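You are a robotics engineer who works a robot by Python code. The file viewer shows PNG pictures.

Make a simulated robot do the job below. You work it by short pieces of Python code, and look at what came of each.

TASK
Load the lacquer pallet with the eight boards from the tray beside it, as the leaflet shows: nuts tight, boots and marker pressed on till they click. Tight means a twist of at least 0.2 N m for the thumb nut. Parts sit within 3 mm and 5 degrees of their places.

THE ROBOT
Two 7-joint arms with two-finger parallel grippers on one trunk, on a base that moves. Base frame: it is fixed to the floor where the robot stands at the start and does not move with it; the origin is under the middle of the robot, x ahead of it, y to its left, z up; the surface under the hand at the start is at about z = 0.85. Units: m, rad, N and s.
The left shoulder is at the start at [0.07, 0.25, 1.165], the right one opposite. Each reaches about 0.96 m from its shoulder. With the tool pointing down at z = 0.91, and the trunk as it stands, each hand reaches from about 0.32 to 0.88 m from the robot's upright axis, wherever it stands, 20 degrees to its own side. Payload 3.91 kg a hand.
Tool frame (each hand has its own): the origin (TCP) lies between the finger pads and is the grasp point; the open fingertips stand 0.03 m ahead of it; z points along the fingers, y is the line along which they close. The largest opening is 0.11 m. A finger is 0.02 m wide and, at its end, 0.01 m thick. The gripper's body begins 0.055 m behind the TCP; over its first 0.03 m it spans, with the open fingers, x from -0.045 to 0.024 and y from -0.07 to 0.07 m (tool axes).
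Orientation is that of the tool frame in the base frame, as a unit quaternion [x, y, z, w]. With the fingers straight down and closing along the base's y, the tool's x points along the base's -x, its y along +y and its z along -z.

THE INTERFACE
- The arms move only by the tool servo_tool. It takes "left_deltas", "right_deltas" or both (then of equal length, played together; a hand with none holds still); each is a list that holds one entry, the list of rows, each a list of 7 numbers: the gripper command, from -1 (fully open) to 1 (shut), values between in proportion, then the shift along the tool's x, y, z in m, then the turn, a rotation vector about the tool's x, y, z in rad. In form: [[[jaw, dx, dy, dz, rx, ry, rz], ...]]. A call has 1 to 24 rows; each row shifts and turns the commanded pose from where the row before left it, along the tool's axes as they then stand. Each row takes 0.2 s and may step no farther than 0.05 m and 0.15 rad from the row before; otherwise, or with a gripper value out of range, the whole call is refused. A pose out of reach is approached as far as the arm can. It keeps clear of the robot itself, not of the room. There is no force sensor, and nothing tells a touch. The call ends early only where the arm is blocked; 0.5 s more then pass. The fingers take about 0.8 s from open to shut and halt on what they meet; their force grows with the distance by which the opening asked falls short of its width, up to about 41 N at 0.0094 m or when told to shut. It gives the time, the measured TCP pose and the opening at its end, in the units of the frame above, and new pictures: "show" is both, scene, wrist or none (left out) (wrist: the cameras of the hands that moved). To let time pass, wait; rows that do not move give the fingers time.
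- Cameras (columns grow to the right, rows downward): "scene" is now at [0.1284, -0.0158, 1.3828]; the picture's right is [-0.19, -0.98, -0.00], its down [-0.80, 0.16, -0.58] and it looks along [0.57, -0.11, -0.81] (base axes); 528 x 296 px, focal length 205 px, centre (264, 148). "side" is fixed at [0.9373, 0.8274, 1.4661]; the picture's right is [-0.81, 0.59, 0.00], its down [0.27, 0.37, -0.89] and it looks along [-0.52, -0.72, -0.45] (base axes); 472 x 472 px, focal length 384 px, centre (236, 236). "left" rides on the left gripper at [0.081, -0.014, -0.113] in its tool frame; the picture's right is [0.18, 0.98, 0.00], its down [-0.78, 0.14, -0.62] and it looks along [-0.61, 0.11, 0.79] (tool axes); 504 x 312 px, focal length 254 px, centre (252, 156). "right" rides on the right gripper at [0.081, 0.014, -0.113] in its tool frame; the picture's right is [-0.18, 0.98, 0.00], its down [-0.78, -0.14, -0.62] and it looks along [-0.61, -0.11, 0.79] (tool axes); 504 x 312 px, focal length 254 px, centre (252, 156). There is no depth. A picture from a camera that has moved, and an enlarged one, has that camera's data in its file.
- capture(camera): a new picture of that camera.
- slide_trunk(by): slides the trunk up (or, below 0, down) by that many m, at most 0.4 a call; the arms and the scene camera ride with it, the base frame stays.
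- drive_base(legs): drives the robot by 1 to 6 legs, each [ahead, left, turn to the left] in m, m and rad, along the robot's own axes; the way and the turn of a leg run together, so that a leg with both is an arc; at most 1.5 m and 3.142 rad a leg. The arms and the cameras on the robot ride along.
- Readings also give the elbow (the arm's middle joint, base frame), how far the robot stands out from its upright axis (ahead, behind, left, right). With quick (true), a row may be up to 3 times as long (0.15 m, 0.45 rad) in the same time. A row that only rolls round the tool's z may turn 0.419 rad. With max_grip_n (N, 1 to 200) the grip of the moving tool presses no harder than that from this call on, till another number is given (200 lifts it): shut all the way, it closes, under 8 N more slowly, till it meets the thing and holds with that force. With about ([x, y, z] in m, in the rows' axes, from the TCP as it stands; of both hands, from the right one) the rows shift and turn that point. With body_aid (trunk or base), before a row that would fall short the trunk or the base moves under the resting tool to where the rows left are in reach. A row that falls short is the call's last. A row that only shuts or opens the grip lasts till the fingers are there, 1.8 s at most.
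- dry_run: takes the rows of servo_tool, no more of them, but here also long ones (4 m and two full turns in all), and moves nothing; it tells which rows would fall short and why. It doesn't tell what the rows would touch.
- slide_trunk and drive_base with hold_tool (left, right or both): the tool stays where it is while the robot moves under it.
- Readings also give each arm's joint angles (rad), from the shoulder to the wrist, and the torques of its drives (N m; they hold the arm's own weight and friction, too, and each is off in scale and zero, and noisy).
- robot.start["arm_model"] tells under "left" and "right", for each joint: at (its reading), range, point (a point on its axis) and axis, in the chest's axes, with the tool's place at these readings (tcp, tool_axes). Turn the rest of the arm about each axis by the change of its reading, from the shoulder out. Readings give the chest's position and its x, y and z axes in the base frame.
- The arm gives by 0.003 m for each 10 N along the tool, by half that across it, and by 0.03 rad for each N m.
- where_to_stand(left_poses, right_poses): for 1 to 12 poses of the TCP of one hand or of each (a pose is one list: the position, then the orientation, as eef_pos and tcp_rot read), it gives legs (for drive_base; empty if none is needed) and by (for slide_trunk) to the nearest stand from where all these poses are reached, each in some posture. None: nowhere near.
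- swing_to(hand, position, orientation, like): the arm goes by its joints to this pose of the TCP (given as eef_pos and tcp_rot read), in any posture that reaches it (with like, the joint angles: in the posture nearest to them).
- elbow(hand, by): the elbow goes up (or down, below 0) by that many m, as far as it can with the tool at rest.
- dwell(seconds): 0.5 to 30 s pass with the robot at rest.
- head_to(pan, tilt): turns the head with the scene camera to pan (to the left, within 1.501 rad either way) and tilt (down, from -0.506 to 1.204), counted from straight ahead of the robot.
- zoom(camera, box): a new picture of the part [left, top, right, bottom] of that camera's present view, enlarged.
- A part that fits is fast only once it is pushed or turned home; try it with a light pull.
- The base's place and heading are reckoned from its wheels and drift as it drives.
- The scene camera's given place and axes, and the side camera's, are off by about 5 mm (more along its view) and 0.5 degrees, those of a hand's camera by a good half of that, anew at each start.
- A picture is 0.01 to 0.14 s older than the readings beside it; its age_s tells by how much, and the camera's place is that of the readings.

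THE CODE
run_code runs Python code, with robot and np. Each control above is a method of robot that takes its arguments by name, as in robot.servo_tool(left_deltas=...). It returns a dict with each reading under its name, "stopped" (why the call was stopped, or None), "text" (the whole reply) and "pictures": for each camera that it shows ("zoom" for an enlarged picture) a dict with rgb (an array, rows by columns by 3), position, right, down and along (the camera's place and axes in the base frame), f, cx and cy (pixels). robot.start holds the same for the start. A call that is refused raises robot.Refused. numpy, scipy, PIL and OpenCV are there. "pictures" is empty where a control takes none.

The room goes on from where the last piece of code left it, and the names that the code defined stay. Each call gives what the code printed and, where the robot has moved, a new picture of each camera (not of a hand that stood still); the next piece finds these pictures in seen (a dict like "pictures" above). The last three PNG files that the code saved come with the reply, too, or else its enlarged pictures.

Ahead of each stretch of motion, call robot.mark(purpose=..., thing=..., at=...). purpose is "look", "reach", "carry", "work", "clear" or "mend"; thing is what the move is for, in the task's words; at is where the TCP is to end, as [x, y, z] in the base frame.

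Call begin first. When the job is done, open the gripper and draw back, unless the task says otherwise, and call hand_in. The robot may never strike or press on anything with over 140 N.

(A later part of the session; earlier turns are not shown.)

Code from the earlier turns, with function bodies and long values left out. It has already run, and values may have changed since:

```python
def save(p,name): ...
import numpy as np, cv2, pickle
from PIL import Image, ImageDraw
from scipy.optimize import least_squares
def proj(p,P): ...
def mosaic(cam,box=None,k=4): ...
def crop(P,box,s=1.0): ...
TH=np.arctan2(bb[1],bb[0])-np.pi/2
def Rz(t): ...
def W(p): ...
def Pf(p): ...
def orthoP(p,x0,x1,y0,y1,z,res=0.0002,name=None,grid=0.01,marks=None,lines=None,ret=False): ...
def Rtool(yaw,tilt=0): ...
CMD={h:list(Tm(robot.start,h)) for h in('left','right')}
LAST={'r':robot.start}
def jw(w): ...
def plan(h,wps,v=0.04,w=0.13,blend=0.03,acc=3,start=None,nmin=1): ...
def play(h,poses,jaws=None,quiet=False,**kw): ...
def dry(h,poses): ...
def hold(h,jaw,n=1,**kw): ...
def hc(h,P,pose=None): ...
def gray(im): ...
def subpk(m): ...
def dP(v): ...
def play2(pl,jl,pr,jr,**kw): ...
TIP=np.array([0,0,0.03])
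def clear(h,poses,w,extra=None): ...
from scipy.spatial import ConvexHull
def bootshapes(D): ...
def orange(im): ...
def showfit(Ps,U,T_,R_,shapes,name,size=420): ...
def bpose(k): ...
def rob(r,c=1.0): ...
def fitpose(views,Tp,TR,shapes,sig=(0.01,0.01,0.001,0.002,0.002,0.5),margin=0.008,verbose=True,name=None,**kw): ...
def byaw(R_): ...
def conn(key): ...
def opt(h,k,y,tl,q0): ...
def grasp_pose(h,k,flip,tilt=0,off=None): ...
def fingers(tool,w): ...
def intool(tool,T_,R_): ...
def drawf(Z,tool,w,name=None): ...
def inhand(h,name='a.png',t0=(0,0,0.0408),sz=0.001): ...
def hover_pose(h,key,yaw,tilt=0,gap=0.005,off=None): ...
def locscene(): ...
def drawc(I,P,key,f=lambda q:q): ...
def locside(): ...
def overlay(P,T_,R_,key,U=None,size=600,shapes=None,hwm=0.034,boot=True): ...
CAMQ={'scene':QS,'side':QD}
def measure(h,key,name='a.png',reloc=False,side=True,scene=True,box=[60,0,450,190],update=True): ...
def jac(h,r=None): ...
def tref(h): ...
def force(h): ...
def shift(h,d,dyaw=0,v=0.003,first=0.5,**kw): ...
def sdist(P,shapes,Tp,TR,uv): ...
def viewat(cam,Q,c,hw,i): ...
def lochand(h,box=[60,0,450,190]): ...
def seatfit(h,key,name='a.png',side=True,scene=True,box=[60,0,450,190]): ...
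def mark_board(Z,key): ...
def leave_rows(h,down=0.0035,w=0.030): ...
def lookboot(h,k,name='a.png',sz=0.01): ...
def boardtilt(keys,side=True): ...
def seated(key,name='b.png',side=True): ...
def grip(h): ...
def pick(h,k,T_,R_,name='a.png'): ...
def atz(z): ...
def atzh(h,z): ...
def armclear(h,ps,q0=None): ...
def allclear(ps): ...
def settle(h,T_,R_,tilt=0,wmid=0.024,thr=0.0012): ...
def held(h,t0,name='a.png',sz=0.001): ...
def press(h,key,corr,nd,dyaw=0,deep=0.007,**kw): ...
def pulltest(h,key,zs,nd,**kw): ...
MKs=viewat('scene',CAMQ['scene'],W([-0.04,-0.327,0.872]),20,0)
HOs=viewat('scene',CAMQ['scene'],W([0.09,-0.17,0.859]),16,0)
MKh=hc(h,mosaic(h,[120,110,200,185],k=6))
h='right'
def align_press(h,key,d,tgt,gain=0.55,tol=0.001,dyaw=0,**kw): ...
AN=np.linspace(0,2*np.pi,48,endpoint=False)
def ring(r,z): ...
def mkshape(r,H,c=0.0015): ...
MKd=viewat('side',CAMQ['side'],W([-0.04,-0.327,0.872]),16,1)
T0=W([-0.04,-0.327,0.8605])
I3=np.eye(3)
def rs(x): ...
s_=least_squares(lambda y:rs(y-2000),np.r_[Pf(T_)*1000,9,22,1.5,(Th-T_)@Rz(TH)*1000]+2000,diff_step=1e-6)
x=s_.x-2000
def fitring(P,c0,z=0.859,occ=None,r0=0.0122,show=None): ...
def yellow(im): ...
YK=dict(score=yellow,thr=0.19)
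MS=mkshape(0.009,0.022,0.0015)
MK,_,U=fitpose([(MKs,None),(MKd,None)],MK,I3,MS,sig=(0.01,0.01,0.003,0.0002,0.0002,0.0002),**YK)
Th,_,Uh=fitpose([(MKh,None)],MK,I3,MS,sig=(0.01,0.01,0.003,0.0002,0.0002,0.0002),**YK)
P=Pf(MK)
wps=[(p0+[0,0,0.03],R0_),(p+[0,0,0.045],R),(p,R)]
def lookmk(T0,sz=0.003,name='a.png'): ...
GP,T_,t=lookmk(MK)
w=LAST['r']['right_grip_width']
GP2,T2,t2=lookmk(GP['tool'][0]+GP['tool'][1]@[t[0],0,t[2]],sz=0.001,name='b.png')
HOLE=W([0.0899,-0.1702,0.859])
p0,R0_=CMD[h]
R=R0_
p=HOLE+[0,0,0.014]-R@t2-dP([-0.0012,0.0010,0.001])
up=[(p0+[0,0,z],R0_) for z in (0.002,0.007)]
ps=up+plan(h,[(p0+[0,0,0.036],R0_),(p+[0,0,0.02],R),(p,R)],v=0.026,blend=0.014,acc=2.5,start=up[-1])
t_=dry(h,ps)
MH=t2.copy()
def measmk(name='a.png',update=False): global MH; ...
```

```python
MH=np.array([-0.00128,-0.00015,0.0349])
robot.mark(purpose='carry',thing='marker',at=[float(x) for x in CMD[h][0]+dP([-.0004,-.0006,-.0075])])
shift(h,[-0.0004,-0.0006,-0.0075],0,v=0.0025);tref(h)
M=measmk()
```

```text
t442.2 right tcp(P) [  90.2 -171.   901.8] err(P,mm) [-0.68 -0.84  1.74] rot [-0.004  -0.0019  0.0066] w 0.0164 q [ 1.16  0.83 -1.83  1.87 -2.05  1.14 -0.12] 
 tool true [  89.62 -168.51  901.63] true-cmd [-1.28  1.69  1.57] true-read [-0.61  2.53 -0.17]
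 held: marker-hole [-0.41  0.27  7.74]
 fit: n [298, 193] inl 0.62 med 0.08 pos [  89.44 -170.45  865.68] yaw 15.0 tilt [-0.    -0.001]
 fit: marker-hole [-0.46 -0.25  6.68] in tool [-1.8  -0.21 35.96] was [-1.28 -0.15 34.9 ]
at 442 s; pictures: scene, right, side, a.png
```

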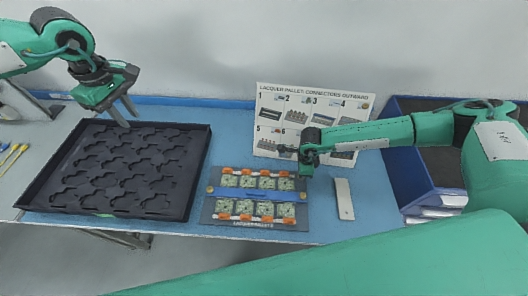

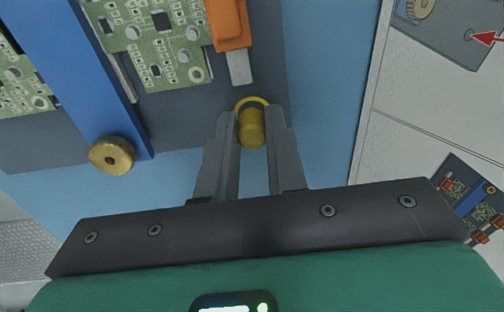

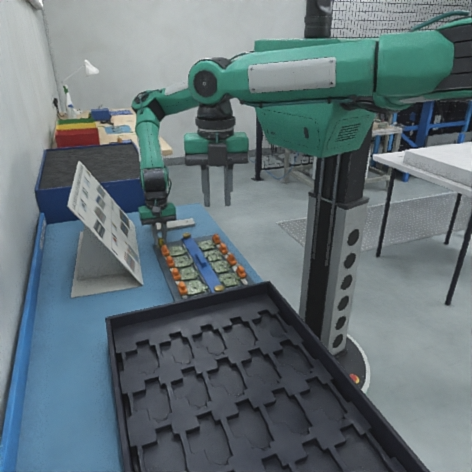

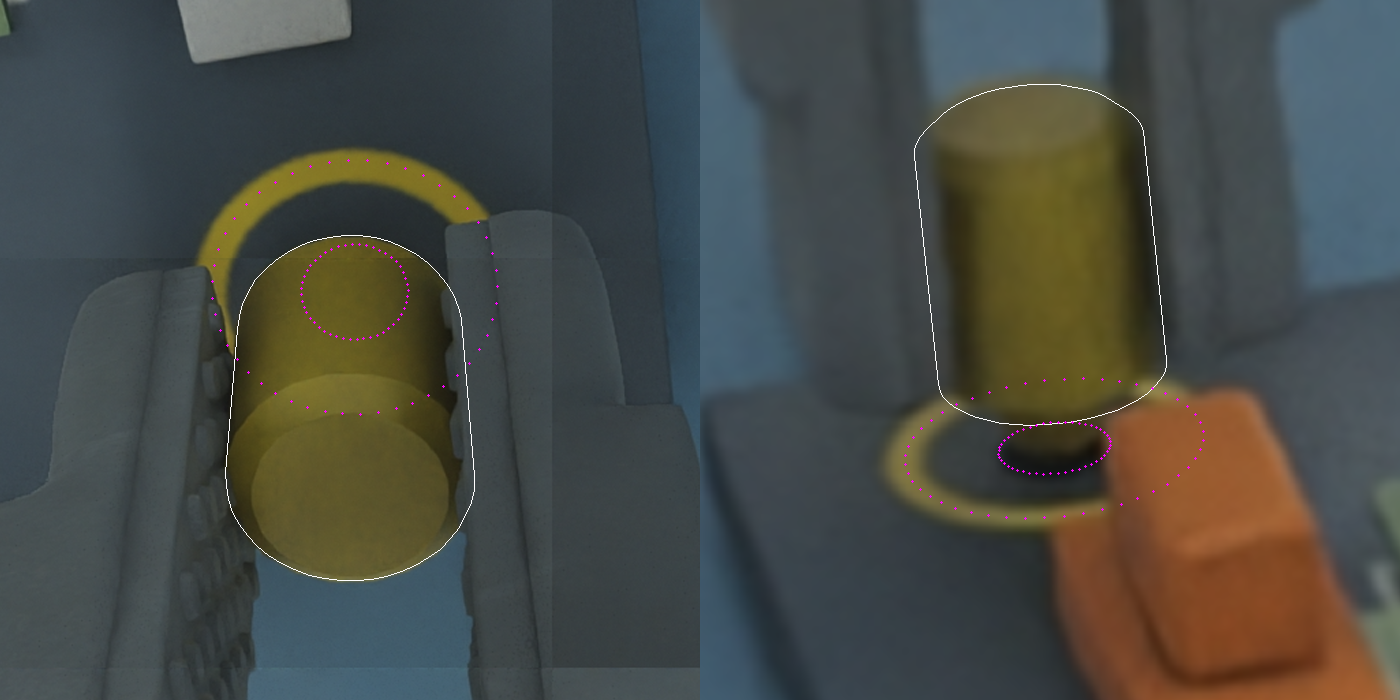

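```python
robot.mark(purpose='work',thing='marker',at=[float(x) for x in CMD[h][0]+dP([.0003,-.0002,-.008])])
p,R=CMD[h];q=p+dP([0.0003,-0.0002,0])
play(h,[(q-[0,0,z],R) for z in (0.0008,0.0028,0.0052)]);F=force(h)
M=measmk()
```

```text
t443.1 right tcp(P) [  90.2 -170.9  895.2] err(P,mm) [-1.   -0.54  0.34] rot [-0.0056 -0.0007  0.0066] w 0.0164 q [ 1.15  0.82 -1.83  1.86 -2.05  1.13 -0.13] 
 force on tool (a,b,z) [-0.2 -0.5  0.2] dtau [ 0.09 -0.64  0.27 -0.22 -0.02 -0.02  0.  ]
 tool true [  90.06 -169.03  896.08] true-cmd [-1.15  1.37  1.21] true-read [-0.15  1.92  0.88]
 held: marker-hole [ 0.06 -0.28  2.18]
 fit: n [299, 209] inl 0.53 med 0.16 pos [  89.87 -171.21  859.7 ] yaw 15.0 tilt [-0.    -0.004]
 fit: marker-hole [-0.03 -1.01  0.7 ] in tool [-2.   -0.25 36.39] was [-1.28 -0.15 34.9 ]
at 443 s; pictures: scene, right, side, a.png
```

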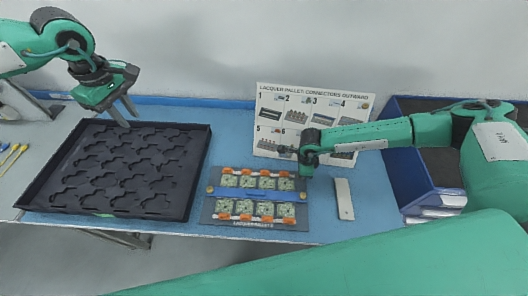

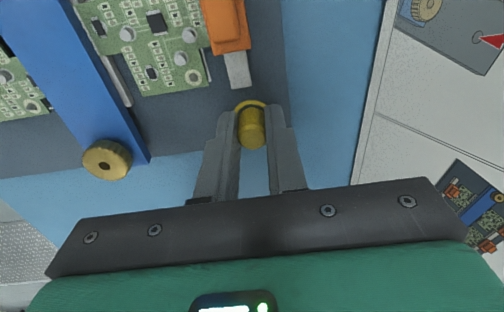

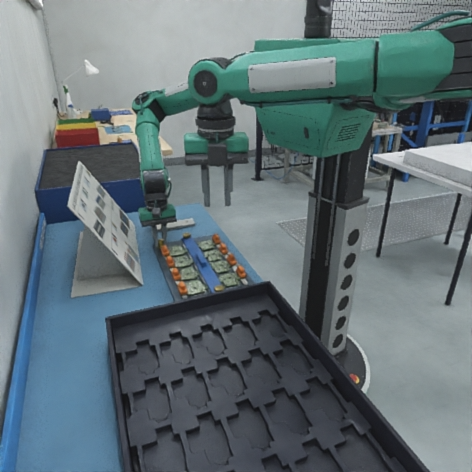

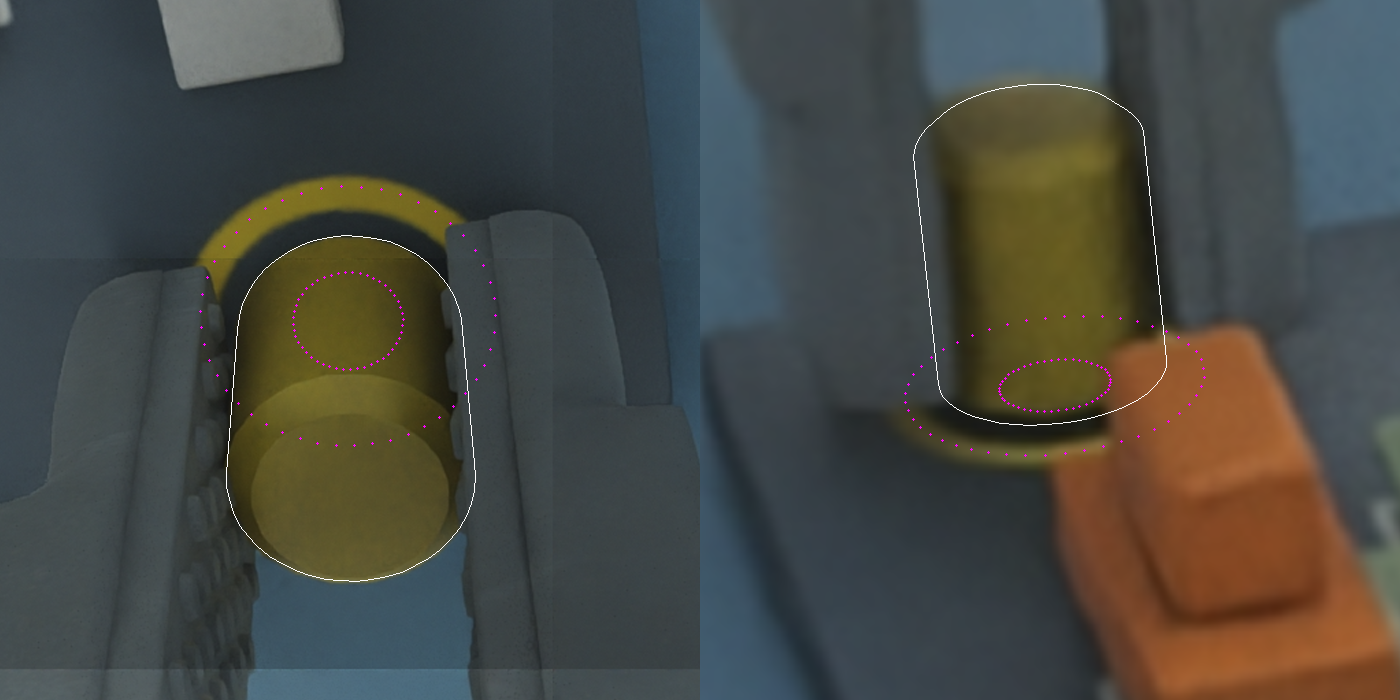

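```python
tref(h);nd=0.0012;SV={}
def sidev(): return viewat('side',CAMQ['side'],HOLE+[0,0,0.012],16,1)
SV['free']=M['Zd']
p,R=CMD[h]
play(h,[(p-[0,0,z],R) for z in (0.0021,)]);force(h);Qa=lochand(h,[20,0,300,190]);SV['touch']=sidev()
play(h,[(p-[0,0,z],R) for z in (0.0045,0.007,0.009,0.009)]);force(h);M=measmk();SV['pressed']=M['Zd']
def sstrip(keys,name):
    ims=[]
    for k in keys:
        I=Image.fromarray(overlay(SV[k],HOLE+[0,0,0.0],I3,None,size=450,shapes=MS,hwm=0.028));ImageDraw.Draw(I).text((8,8),k,fill=(255,255,0));ims.append(np.array(I))
    Image.fromarray(np.hstack(ims)).save(name)
sstrip(['free','touch','pressed'],'b.png')
```

```text
t443.6 right tcp(P) [  90.6 -170.1  893.8] err(P,mm) [-0.61  0.29  1.04] rot [-0.004  -0.0019  0.0066] w 0.0164 q [ 1.15  0.82 -1.83  1.85 -2.05  1.13 -0.13] 
 force on tool (a,b,z) [ 0.6  0.1 -0.9] dtau [ 0.06  0.04 -0.03  0.51  0.09  0.02 -0.04]
 tool true [  90.06 -169.07  894.26] true-cmd [-1.14  1.33  1.5 ] true-read [-0.54  1.04  0.46]
t444.6 right tcp(P) [  89.3 -170.7  893.1] err(P,mm) [-1.91 -0.27  7.24] rot [-0.0052 -0.0035  0.0066] w 0.0164 q [ 1.14  0.82 -1.83  1.84 -2.05  1.13 -0.13] 
 force on tool (a,b,z) [-0.7 -4.4 14.1] dtau [-4.51 -1.89 -3.08 -1.04  0.02 -1.17 -0.09]
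 tool true [  89.86 -169.41  893.3 ] true-cmd [-1.35  0.99  7.44] true-read [0.56 1.26 0.2 ]
 held: marker-hole [-0.11 -0.69 -0.59]
 fit: n [308, 172] inl 0.49 med 0.23 pos [  89.68 -171.62  856.93] yaw 15.0 tilt [-0.    -0.003]
 fit: marker-hole [-0.22 -1.42 -2.07] in tool [-2.   -0.27 36.39] was [-1.28 -0.15 34.9 ]
at 445 s; pictures: scene, side, a.png, b.png
```

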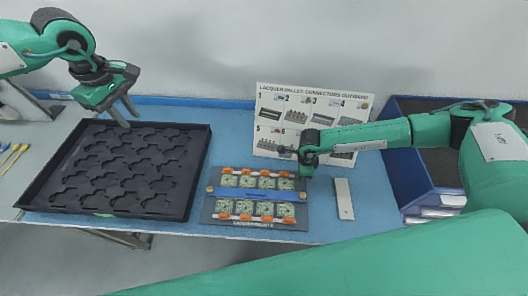

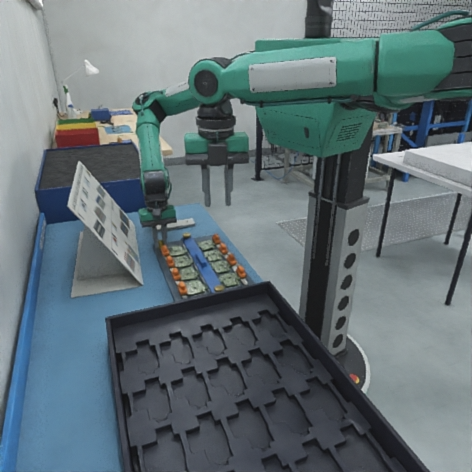

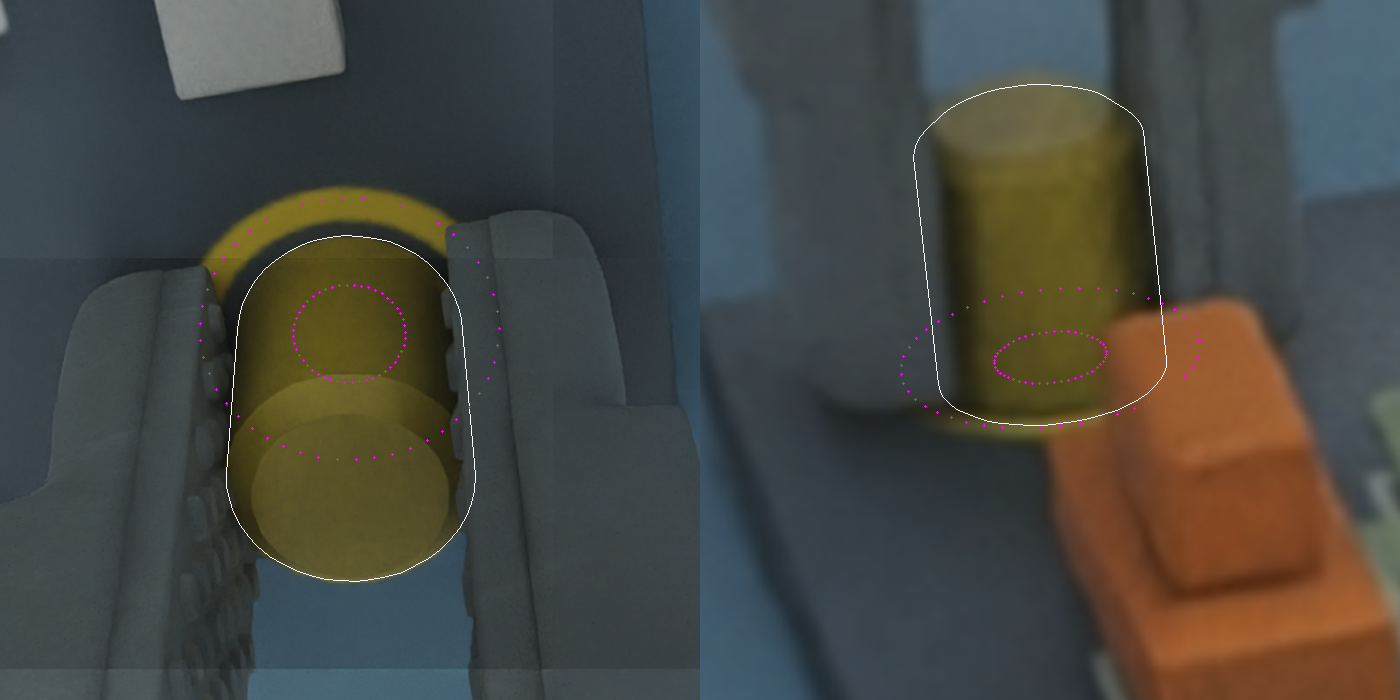

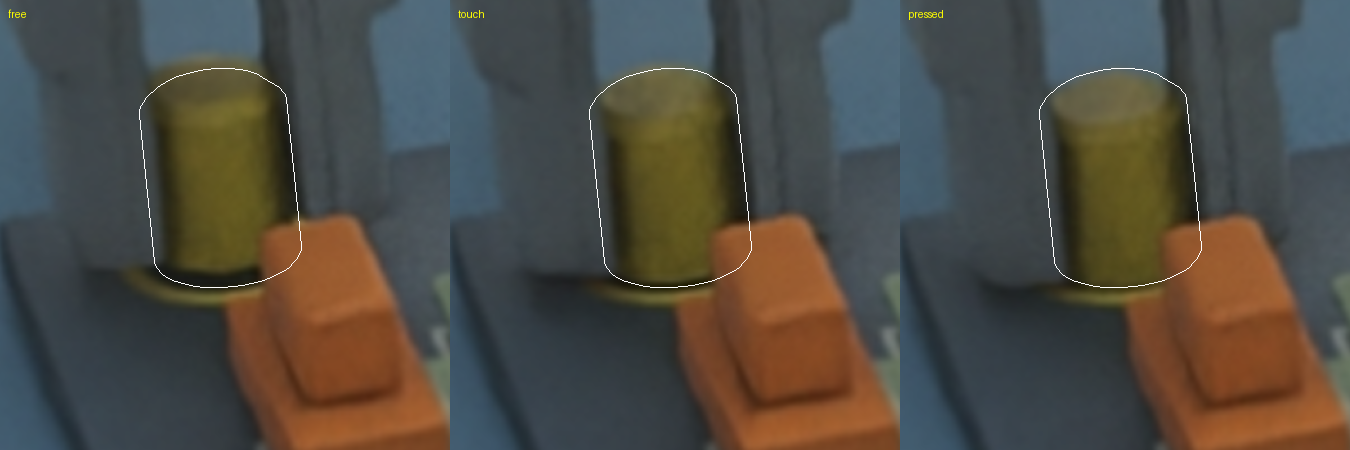

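```python
zs=M['Q']['tool'][0][2];z=zs-0.0012
play(h,[atzh(h,z-0.003),atzh(h,z-0.0002)],quiet=True)
play(h,[atzh(h,z+0.0006),atzh(h,z+0.0012)],max_grip_n=1.5);force(h)
Qp=lochand(h,[20,0,300,190]);SV['pull']=sidev();rise=Qp['tool'][0][2]-zs;print('tool rise %.2f'%(rise*1000))
def mkhand(Q):
    P=hc(h,mosaic(h,[195,60,315,185],k=6),pose=Q['tool']);occ=fingers(Q['tool'],LAST['r'][h+'_grip_width'])
    T_,_,U=fitpose([(P,occ)],HOLE+dP([-0.0001,-0.0005,0]),I3,MS,sig=(0.002,0.00002,0.003,0.0002,0.0002,0.0002),margin=0.0015,verbose=False,**YK)
    print(' marker-hole (b fixed)',np.round((T_-HOLE)@Rz(TH)*1000,2));return P
mkhand(Qp)
if rise<0.0008:
    robot.mark(purpose='clear',thing='marker',at=[float(x) for x in atzh(h,z)[0]])
    play(h,[atzh(h,z-0.0002)]*3,[1.0,1.0,jw(0.036)])
    Qr=lochand(h,[20,0,300,190]);SV['released']=sidev();PR=mkhand(Qr)
    sstrip(['touch','pressed','pull','released'],'b.png')
    Image.fromarray(overlay(PR,HOLE+dP([-0.0001,-0.0005,0]),I3,None,size=600,shapes=MS,hwm=0.026)).save('a.png')
else: sstrip(['touch','pressed','pull'],'b.png')
```

```text
t445.9 right tcp(P) [  89.4 -170.6  893.1] err(P,mm) [-1.81 -0.24 -0.2 ] rot [-0.0056 -0.0007  0.0094] w 0.0174 q [ 1.14  0.82 -1.83  1.85 -2.05  1.13 -0.13] 
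 force on tool (a,b,z) [-1.  -1.5 -3.6] dtau [ 2.3  -0.71  1.77  0.3  -0.11 -0.37 -0.04]
 tool true [  89.96 -169.36  893.34] true-cmd [-1.24  1.04  0.04] true-read [0.57 1.29 0.24]
tool rise 0.04
 marker-hole (b fixed) [-0.03 -0.5  -0.56]
t447.0 right tcp(P) [  90.1 -170.1  894.1] err(P,mm) [-1.11  0.26  2.2 ] rot [0.0024 0.0032 0.0094] w 0.0365 q [ 1.14  0.82 -1.83  1.85 -2.05  1.13 -0.14] 
 tool true [  91.07 -167.91  893.66] true-cmd [-0.13  2.49  1.75] true-read [ 0.98  2.24 -0.44]
 marker-hole (b fixed) [-0.06 -0.5  -0.6 ]
at 447 s; pictures: scene, right, side, b.png, a.png
```

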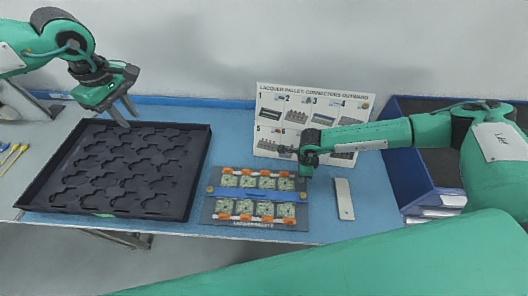

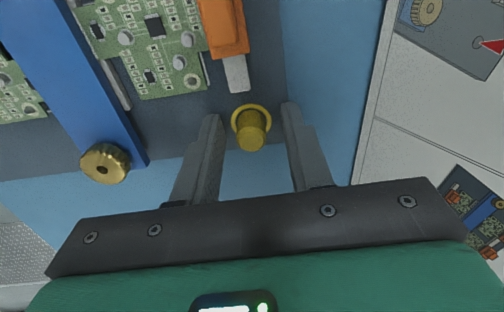

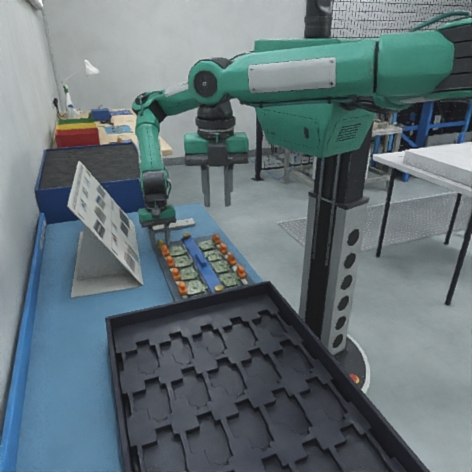

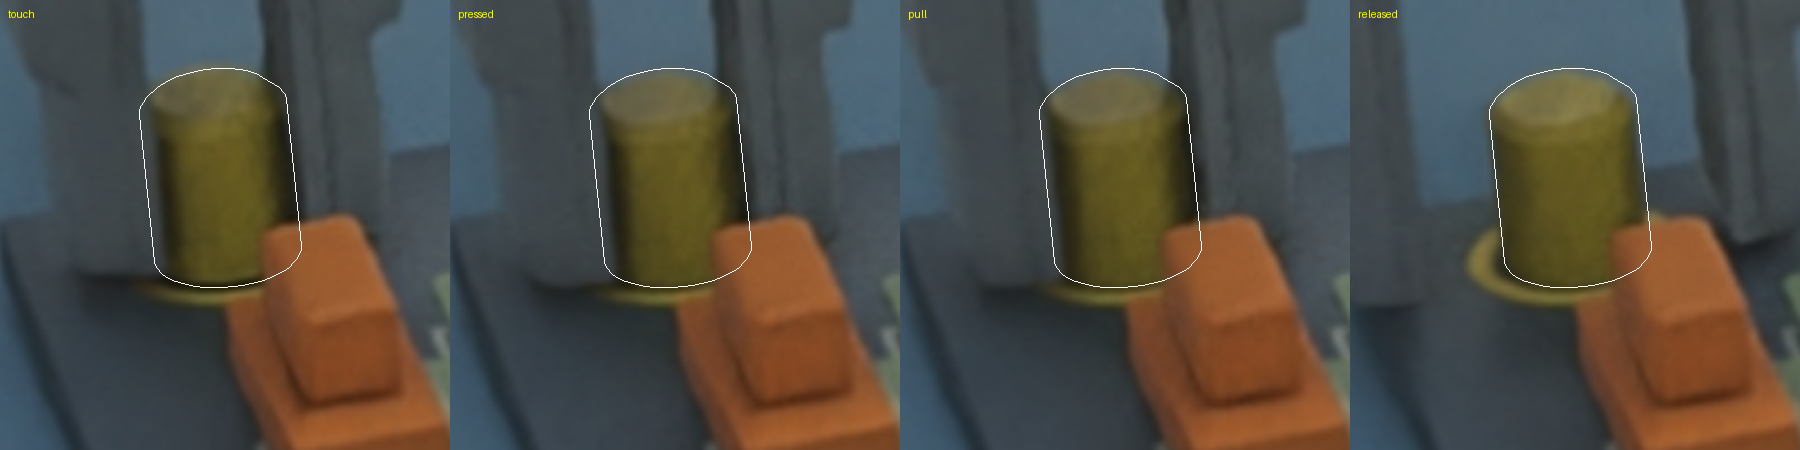

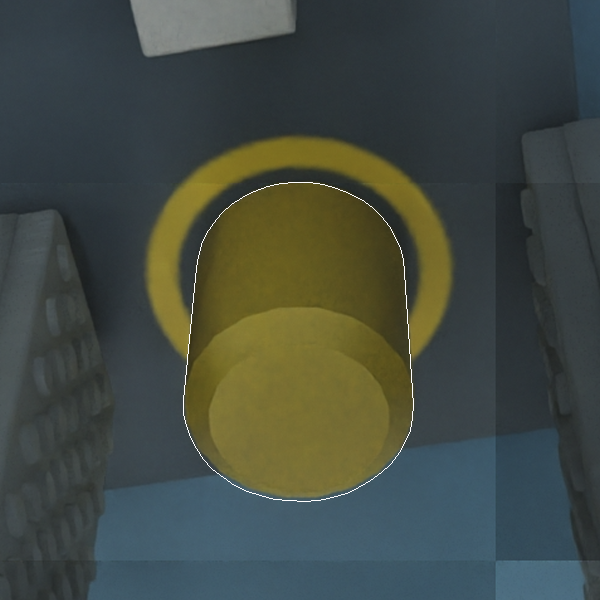

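```python
p0,R0_=CMD['right'];pk=W([0.01,-0.36,1.07])
pr=plan('right',[(p0+[0,0,0.06],R0_),(pk,R0_)],v=0.036,blend=0.035,acc=3)
jr=[jw(0.036)]*3+[-1.0]*(len(pr)-3)
print(np.array([np.round(Pf(x[0]+x[1]@TIP)*1000) for x in pr]),clear('right',pr[3:],0.11));t_=dry('right',pr);print(t_[:200])
if not t_.startswith('every row'):
    pk=W([0.05,-0.40,1.05]);pr=plan('right',[(p0+[0,0,0.06],R0_),(pk,Rtool(-100))],v=0.036,blend=0.035,acc=3);jr=[jw(0.036)]*3+[-1.0]*(len(pr)-3)
    t_=dry('right',pr);print(t_[:200],clear('right',pr[3:],0.11));assert t_.startswith('every row') and clear('right',pr[3:],0.11)[0]>30
robot.mark(purpose='clear',thing='marker',at=[float(x) for x in pk])
play2([tuple(CMD['left'])]*len(pr),-1.0,pr,jr,max_grip_n=200)
CAMQ['scene']=locscene();CAMQ['side']=locside()
ims=[seated((r_,k),None) for r_ in 'FN' for k in range(4)]
Image.fromarray(np.vstack([np.hstack([ims[k],ims[4+k]]) for k in range(4)])).save('a.png')
boardtilt([(r_,k) for r_ in 'FN' for k in range(4)])
Z=robot.zoom(camera='scene',box=[185,155,325,240])['pictures']['zoom'];save(crop(Z,[0,0,Z['rgb'].shape[1],Z['rgb'].shape[0]],2),'b.png')
Z=robot.zoom(camera='side',box=[145,205,260,320])['pictures']['zoom'];save(crop(Z,[0,0,Z['rgb'].shape[1],Z['rgb'].shape[0]],2),'c.png')
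```

```text
[[  91. -170.  870.]
 [  91. -170.  890.]
 [  87. -179.  920.]
 [  77. -204.  943.]
 [  65. -232.  961.]
 [  53. -261.  978.]
 [  40. -289.  996.]
 [  28. -317. 1014.]
 [  18. -341. 1028.]
 [  12. -355. 1037.]
 [  10. -360. 1040.]] [ 60. 218. 346.]
every row is in reach
t449.6 left tcp(P) [  49.7  321.5 1219.8] err(P,mm) [-0.3  1.5 -0.2] rot [-0.0071  0.0014 -0.0039] w 0.1095 q [ 1.85  0.88 -1.84  1.86 -1.41  1.47 -1.14] 
t449.6 right tcp(P) [  11.  -361.2 1071.1] err(P,mm) [ 1.03 -1.19  1.1 ] rot [-0.0012 -0.0016  0.0094] w 0.1102 q [ 1.34  1.54 -1.73  2.36 -1.86  1.3  -0.45] 
 loc: boards 8 n 182 rms 0.15 shift [ 0.25 -2.16 -0.2 ] rot [ 0.0025 -0.0004  0.0012] 
 loc: boards 8 n 151 rms 0.16 shift [ 0.07  1.19 -3.03] rot [-0.0025 -0.0004 -0.0001] 
('F', 0) boot-conn [-0.13 -0.07 -5.83] dyaw 0.6 up [-0.001  0.028]
('F', 1) boot-conn [ 0.07 -0.36 -5.72] dyaw -0.1 up [0.002 0.045]
('F', 2) boot-conn [-0.11 -0.59 -5.82] dyaw 0.2 up [-0.002  0.039]
('F', 3) boot-conn [ 0.35 -0.17 -6.22] dyaw 0.7 up [0.007 0.024]
('N', 0) boot-conn [-0.39  0.11 -5.83] dyaw 0.1 up [0.025 0.024]
('N', 1) boot-conn [-0.4   0.14 -5.85] dyaw 0.4 up [0.028 0.028]
('N', 2) boot-conn [-0.55 -0.48 -6.06] dyaw 0.2 up [0.034 0.031]
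('N', 3) boot-conn [-0.26  0.29 -6.02] dyaw -0.0 up [0.016 0.021]
scene ('F', 0) 23 dz inner/mid/outer [ 0.1  -0.15 -0.39]
scene ('F', 1) 24 dz inner/mid/outer [0.01 0.14 0.27]
scene ('F', 2) 24 dz inner/mid/outer [-0.87 -0.49 -0.11]
scene ('F', 3) 23 dz inner/mid/outer [0.88 0.52 0.17]
scene ('N', 0) 23 dz inner/mid/outer [-0.42  0.06  0.52]
scene ('N', 1) 23 dz inner/mid/outer [-0.72  0.1   0.91]
scene ('N', 2) 23 dz inner/mid/outer [-0.86  0.04  0.92]
scene ('N', 3) 22 dz inner/mid/outer [-0.64 -0.22  0.19]
side ('F', 0) 22 dz inner/mid/outer [-0.21 -0.1   0.  ]
side ('F', 1) 22 dz inner/mid/outer [-0.13  0.06  0.25]
side ('F', 2) 21 dz inner/mid/outer [0.03 0.13 0.23]
side ('F', 3) 17 dz inner/mid/outer [-0.18 -0.14 -0.11]
side ('N', 0) 21 dz inner/mid/outer [0.07 0.06 0.05]
side ('N', 1) 20 dz inner/mid/outer [-0.05 -0.02  0.01]
side ('N', 2) 20 dz inner/mid/outer [0.08 0.09 0.09]
side ('N', 3) 20 dz inner/mid/outer [ 0.04 -0.03 -0.11]
at 450 s; pictures: scene, right, left, side, a.png, b.png, c.png
```

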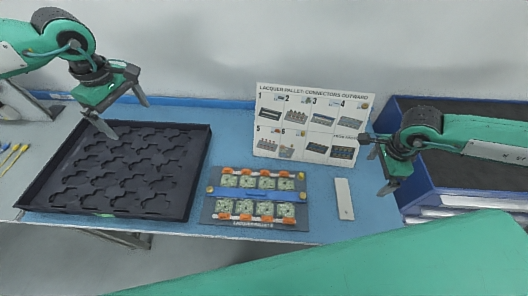

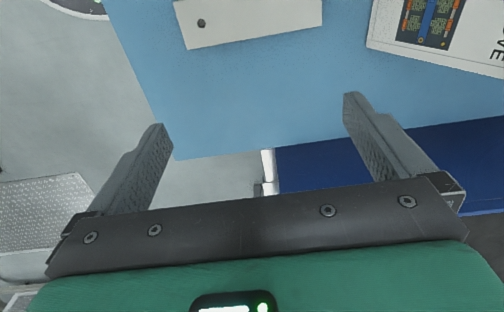

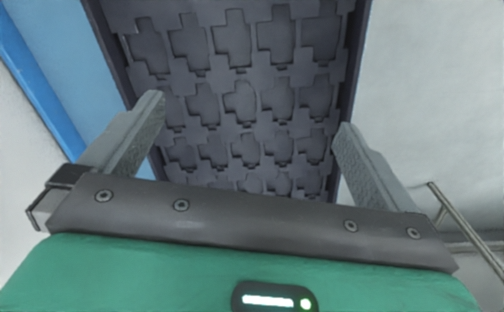

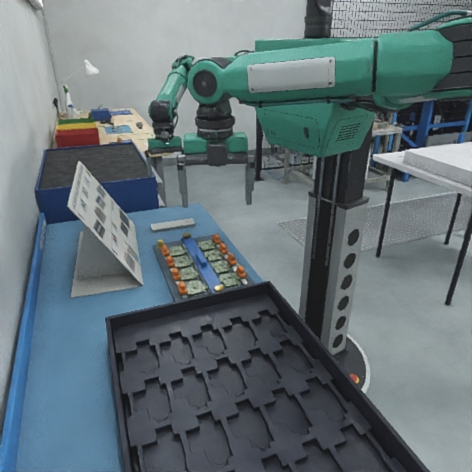

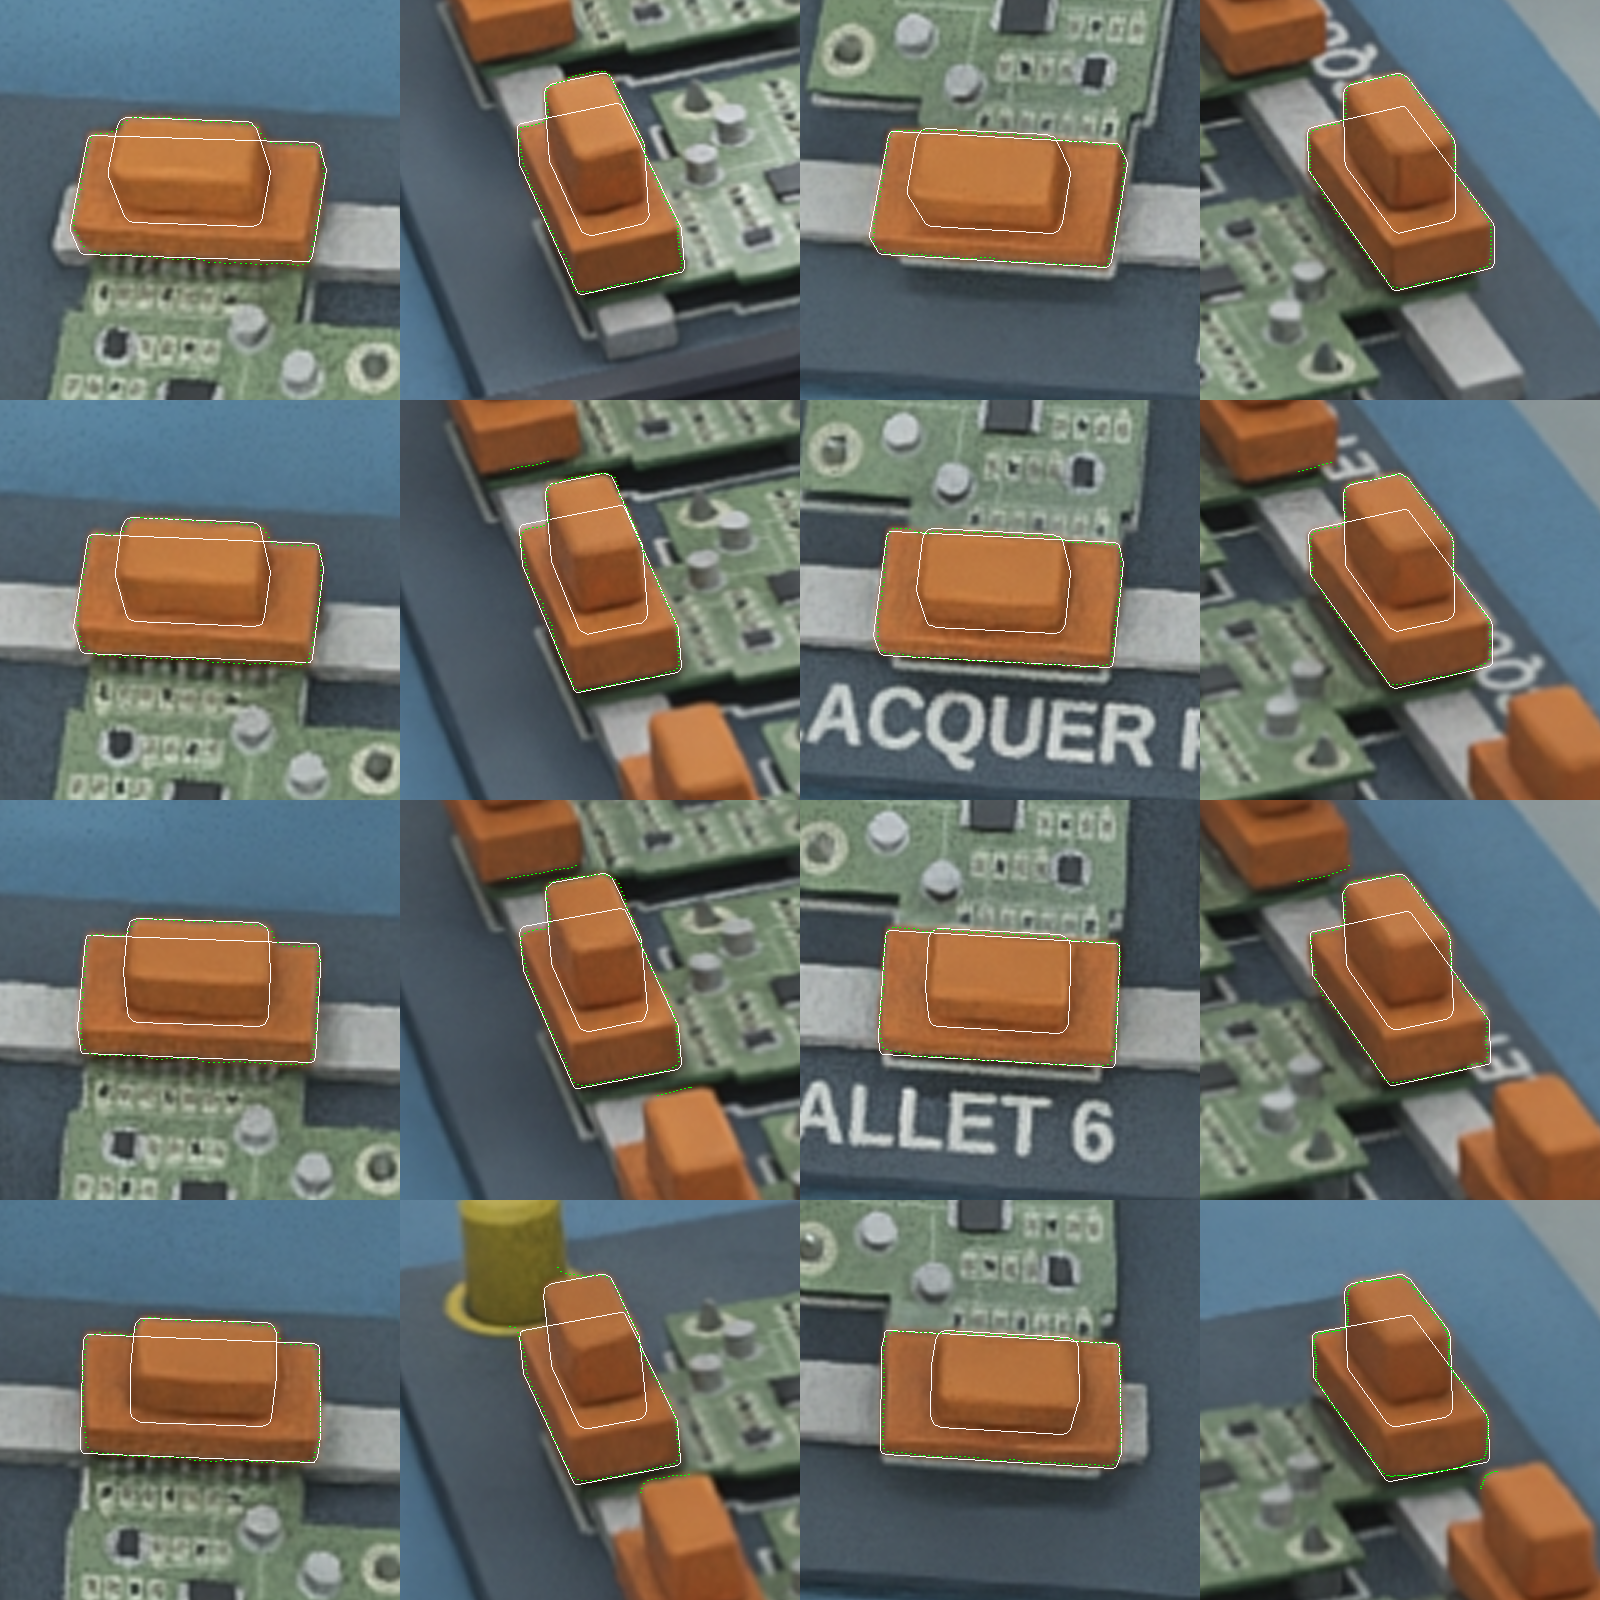

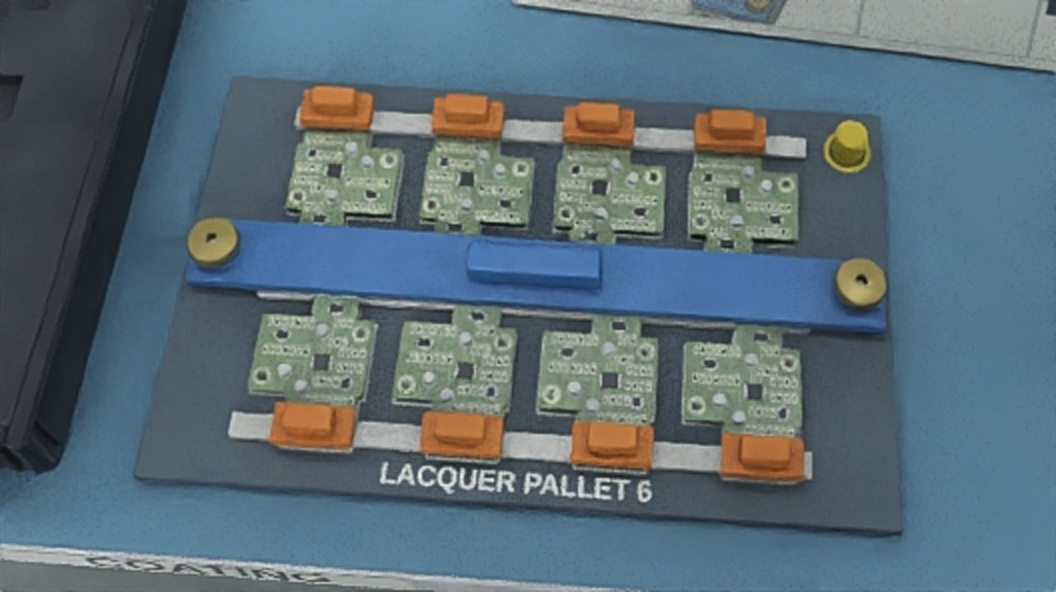

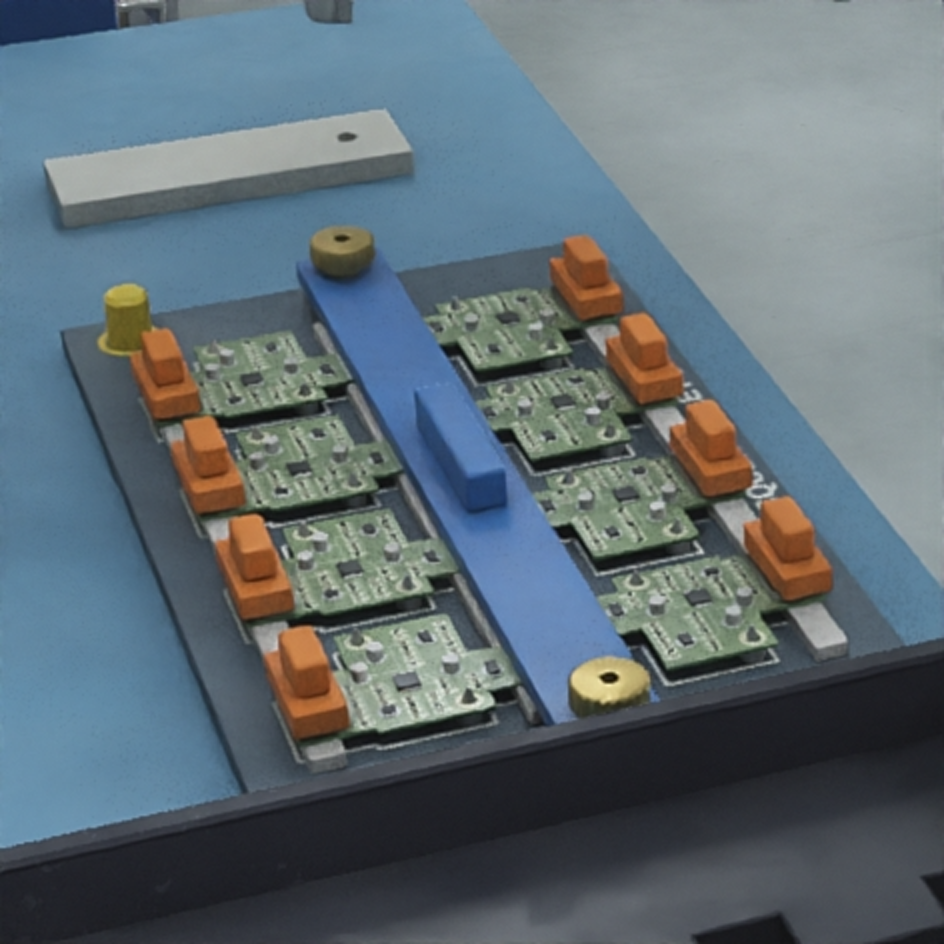

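```python
A=np.asarray(robot.start['pictures']['side']['rgb']).astype(np.uint8);B=np.asarray(robot.capture(camera='side')['pictures']['side']['rgb']).astype(np.uint8)
box=(slice(140,472),slice(20,360));up=lambda x:cv2.resize(x[box],None,fx=2,fy=2,interpolation=cv2.INTER_CUBIC)
ga,gb=gray(A).astype(np.float32),gray(B).astype(np.float32)
for nm,(l,t,r_,b) in {'leaflet':(66,158,148,298),'tray':(100,305,200,400),'block':(148,217,176,235)}.items():
    m=cv2.matchTemplate(gb[t-5:b+5,l-5:r_+5],ga[t:b,l:r_],cv2.TM_CCOEFF_NORMED);x,y,mx=subpk(m);print(nm,'shift px',round(x-5,2),round(y-5,2),'match %.2f'%mx)
Image.fromarray(np.hstack([up(A),up(B)])).save('a.png')
```

```text
leaflet shift px -0.03 0.01 match 0.97
tray shift px -0.23 0.35 match 0.66
block shift px 0.08 -0.25 match 0.69
at 450 s; pictures: a.png
```

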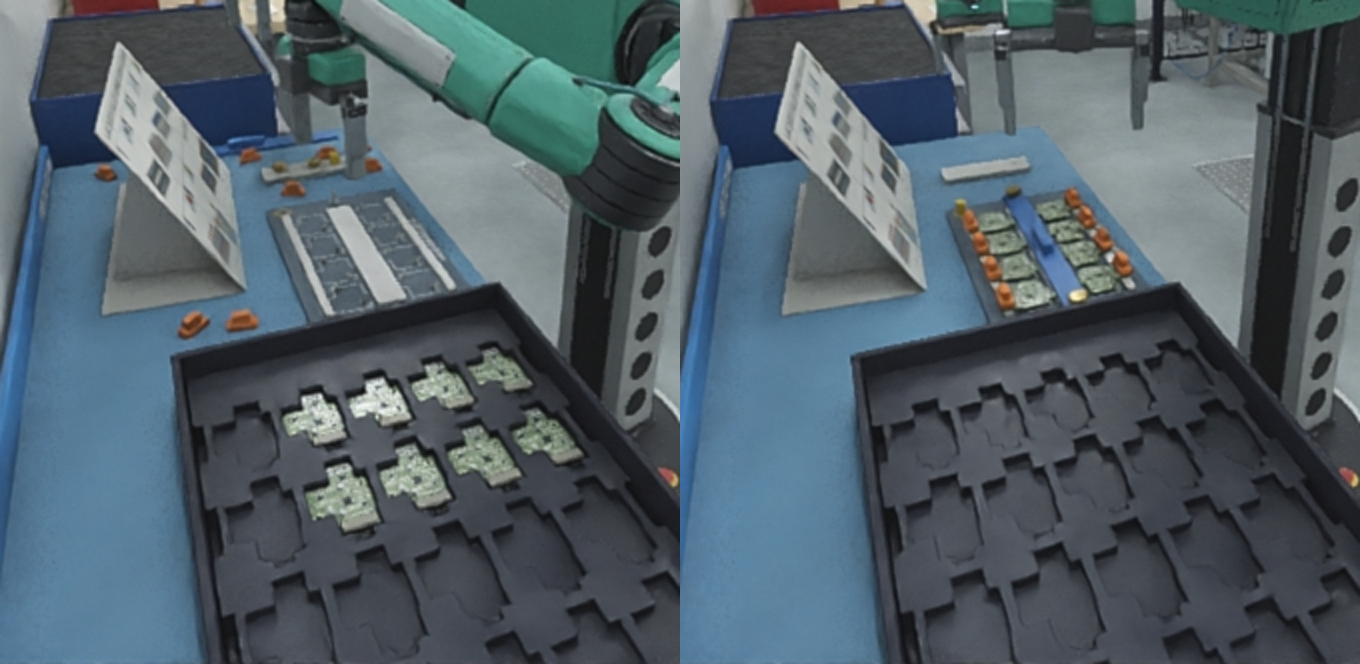

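Request:
hand_in()

```text
Handed in.
```

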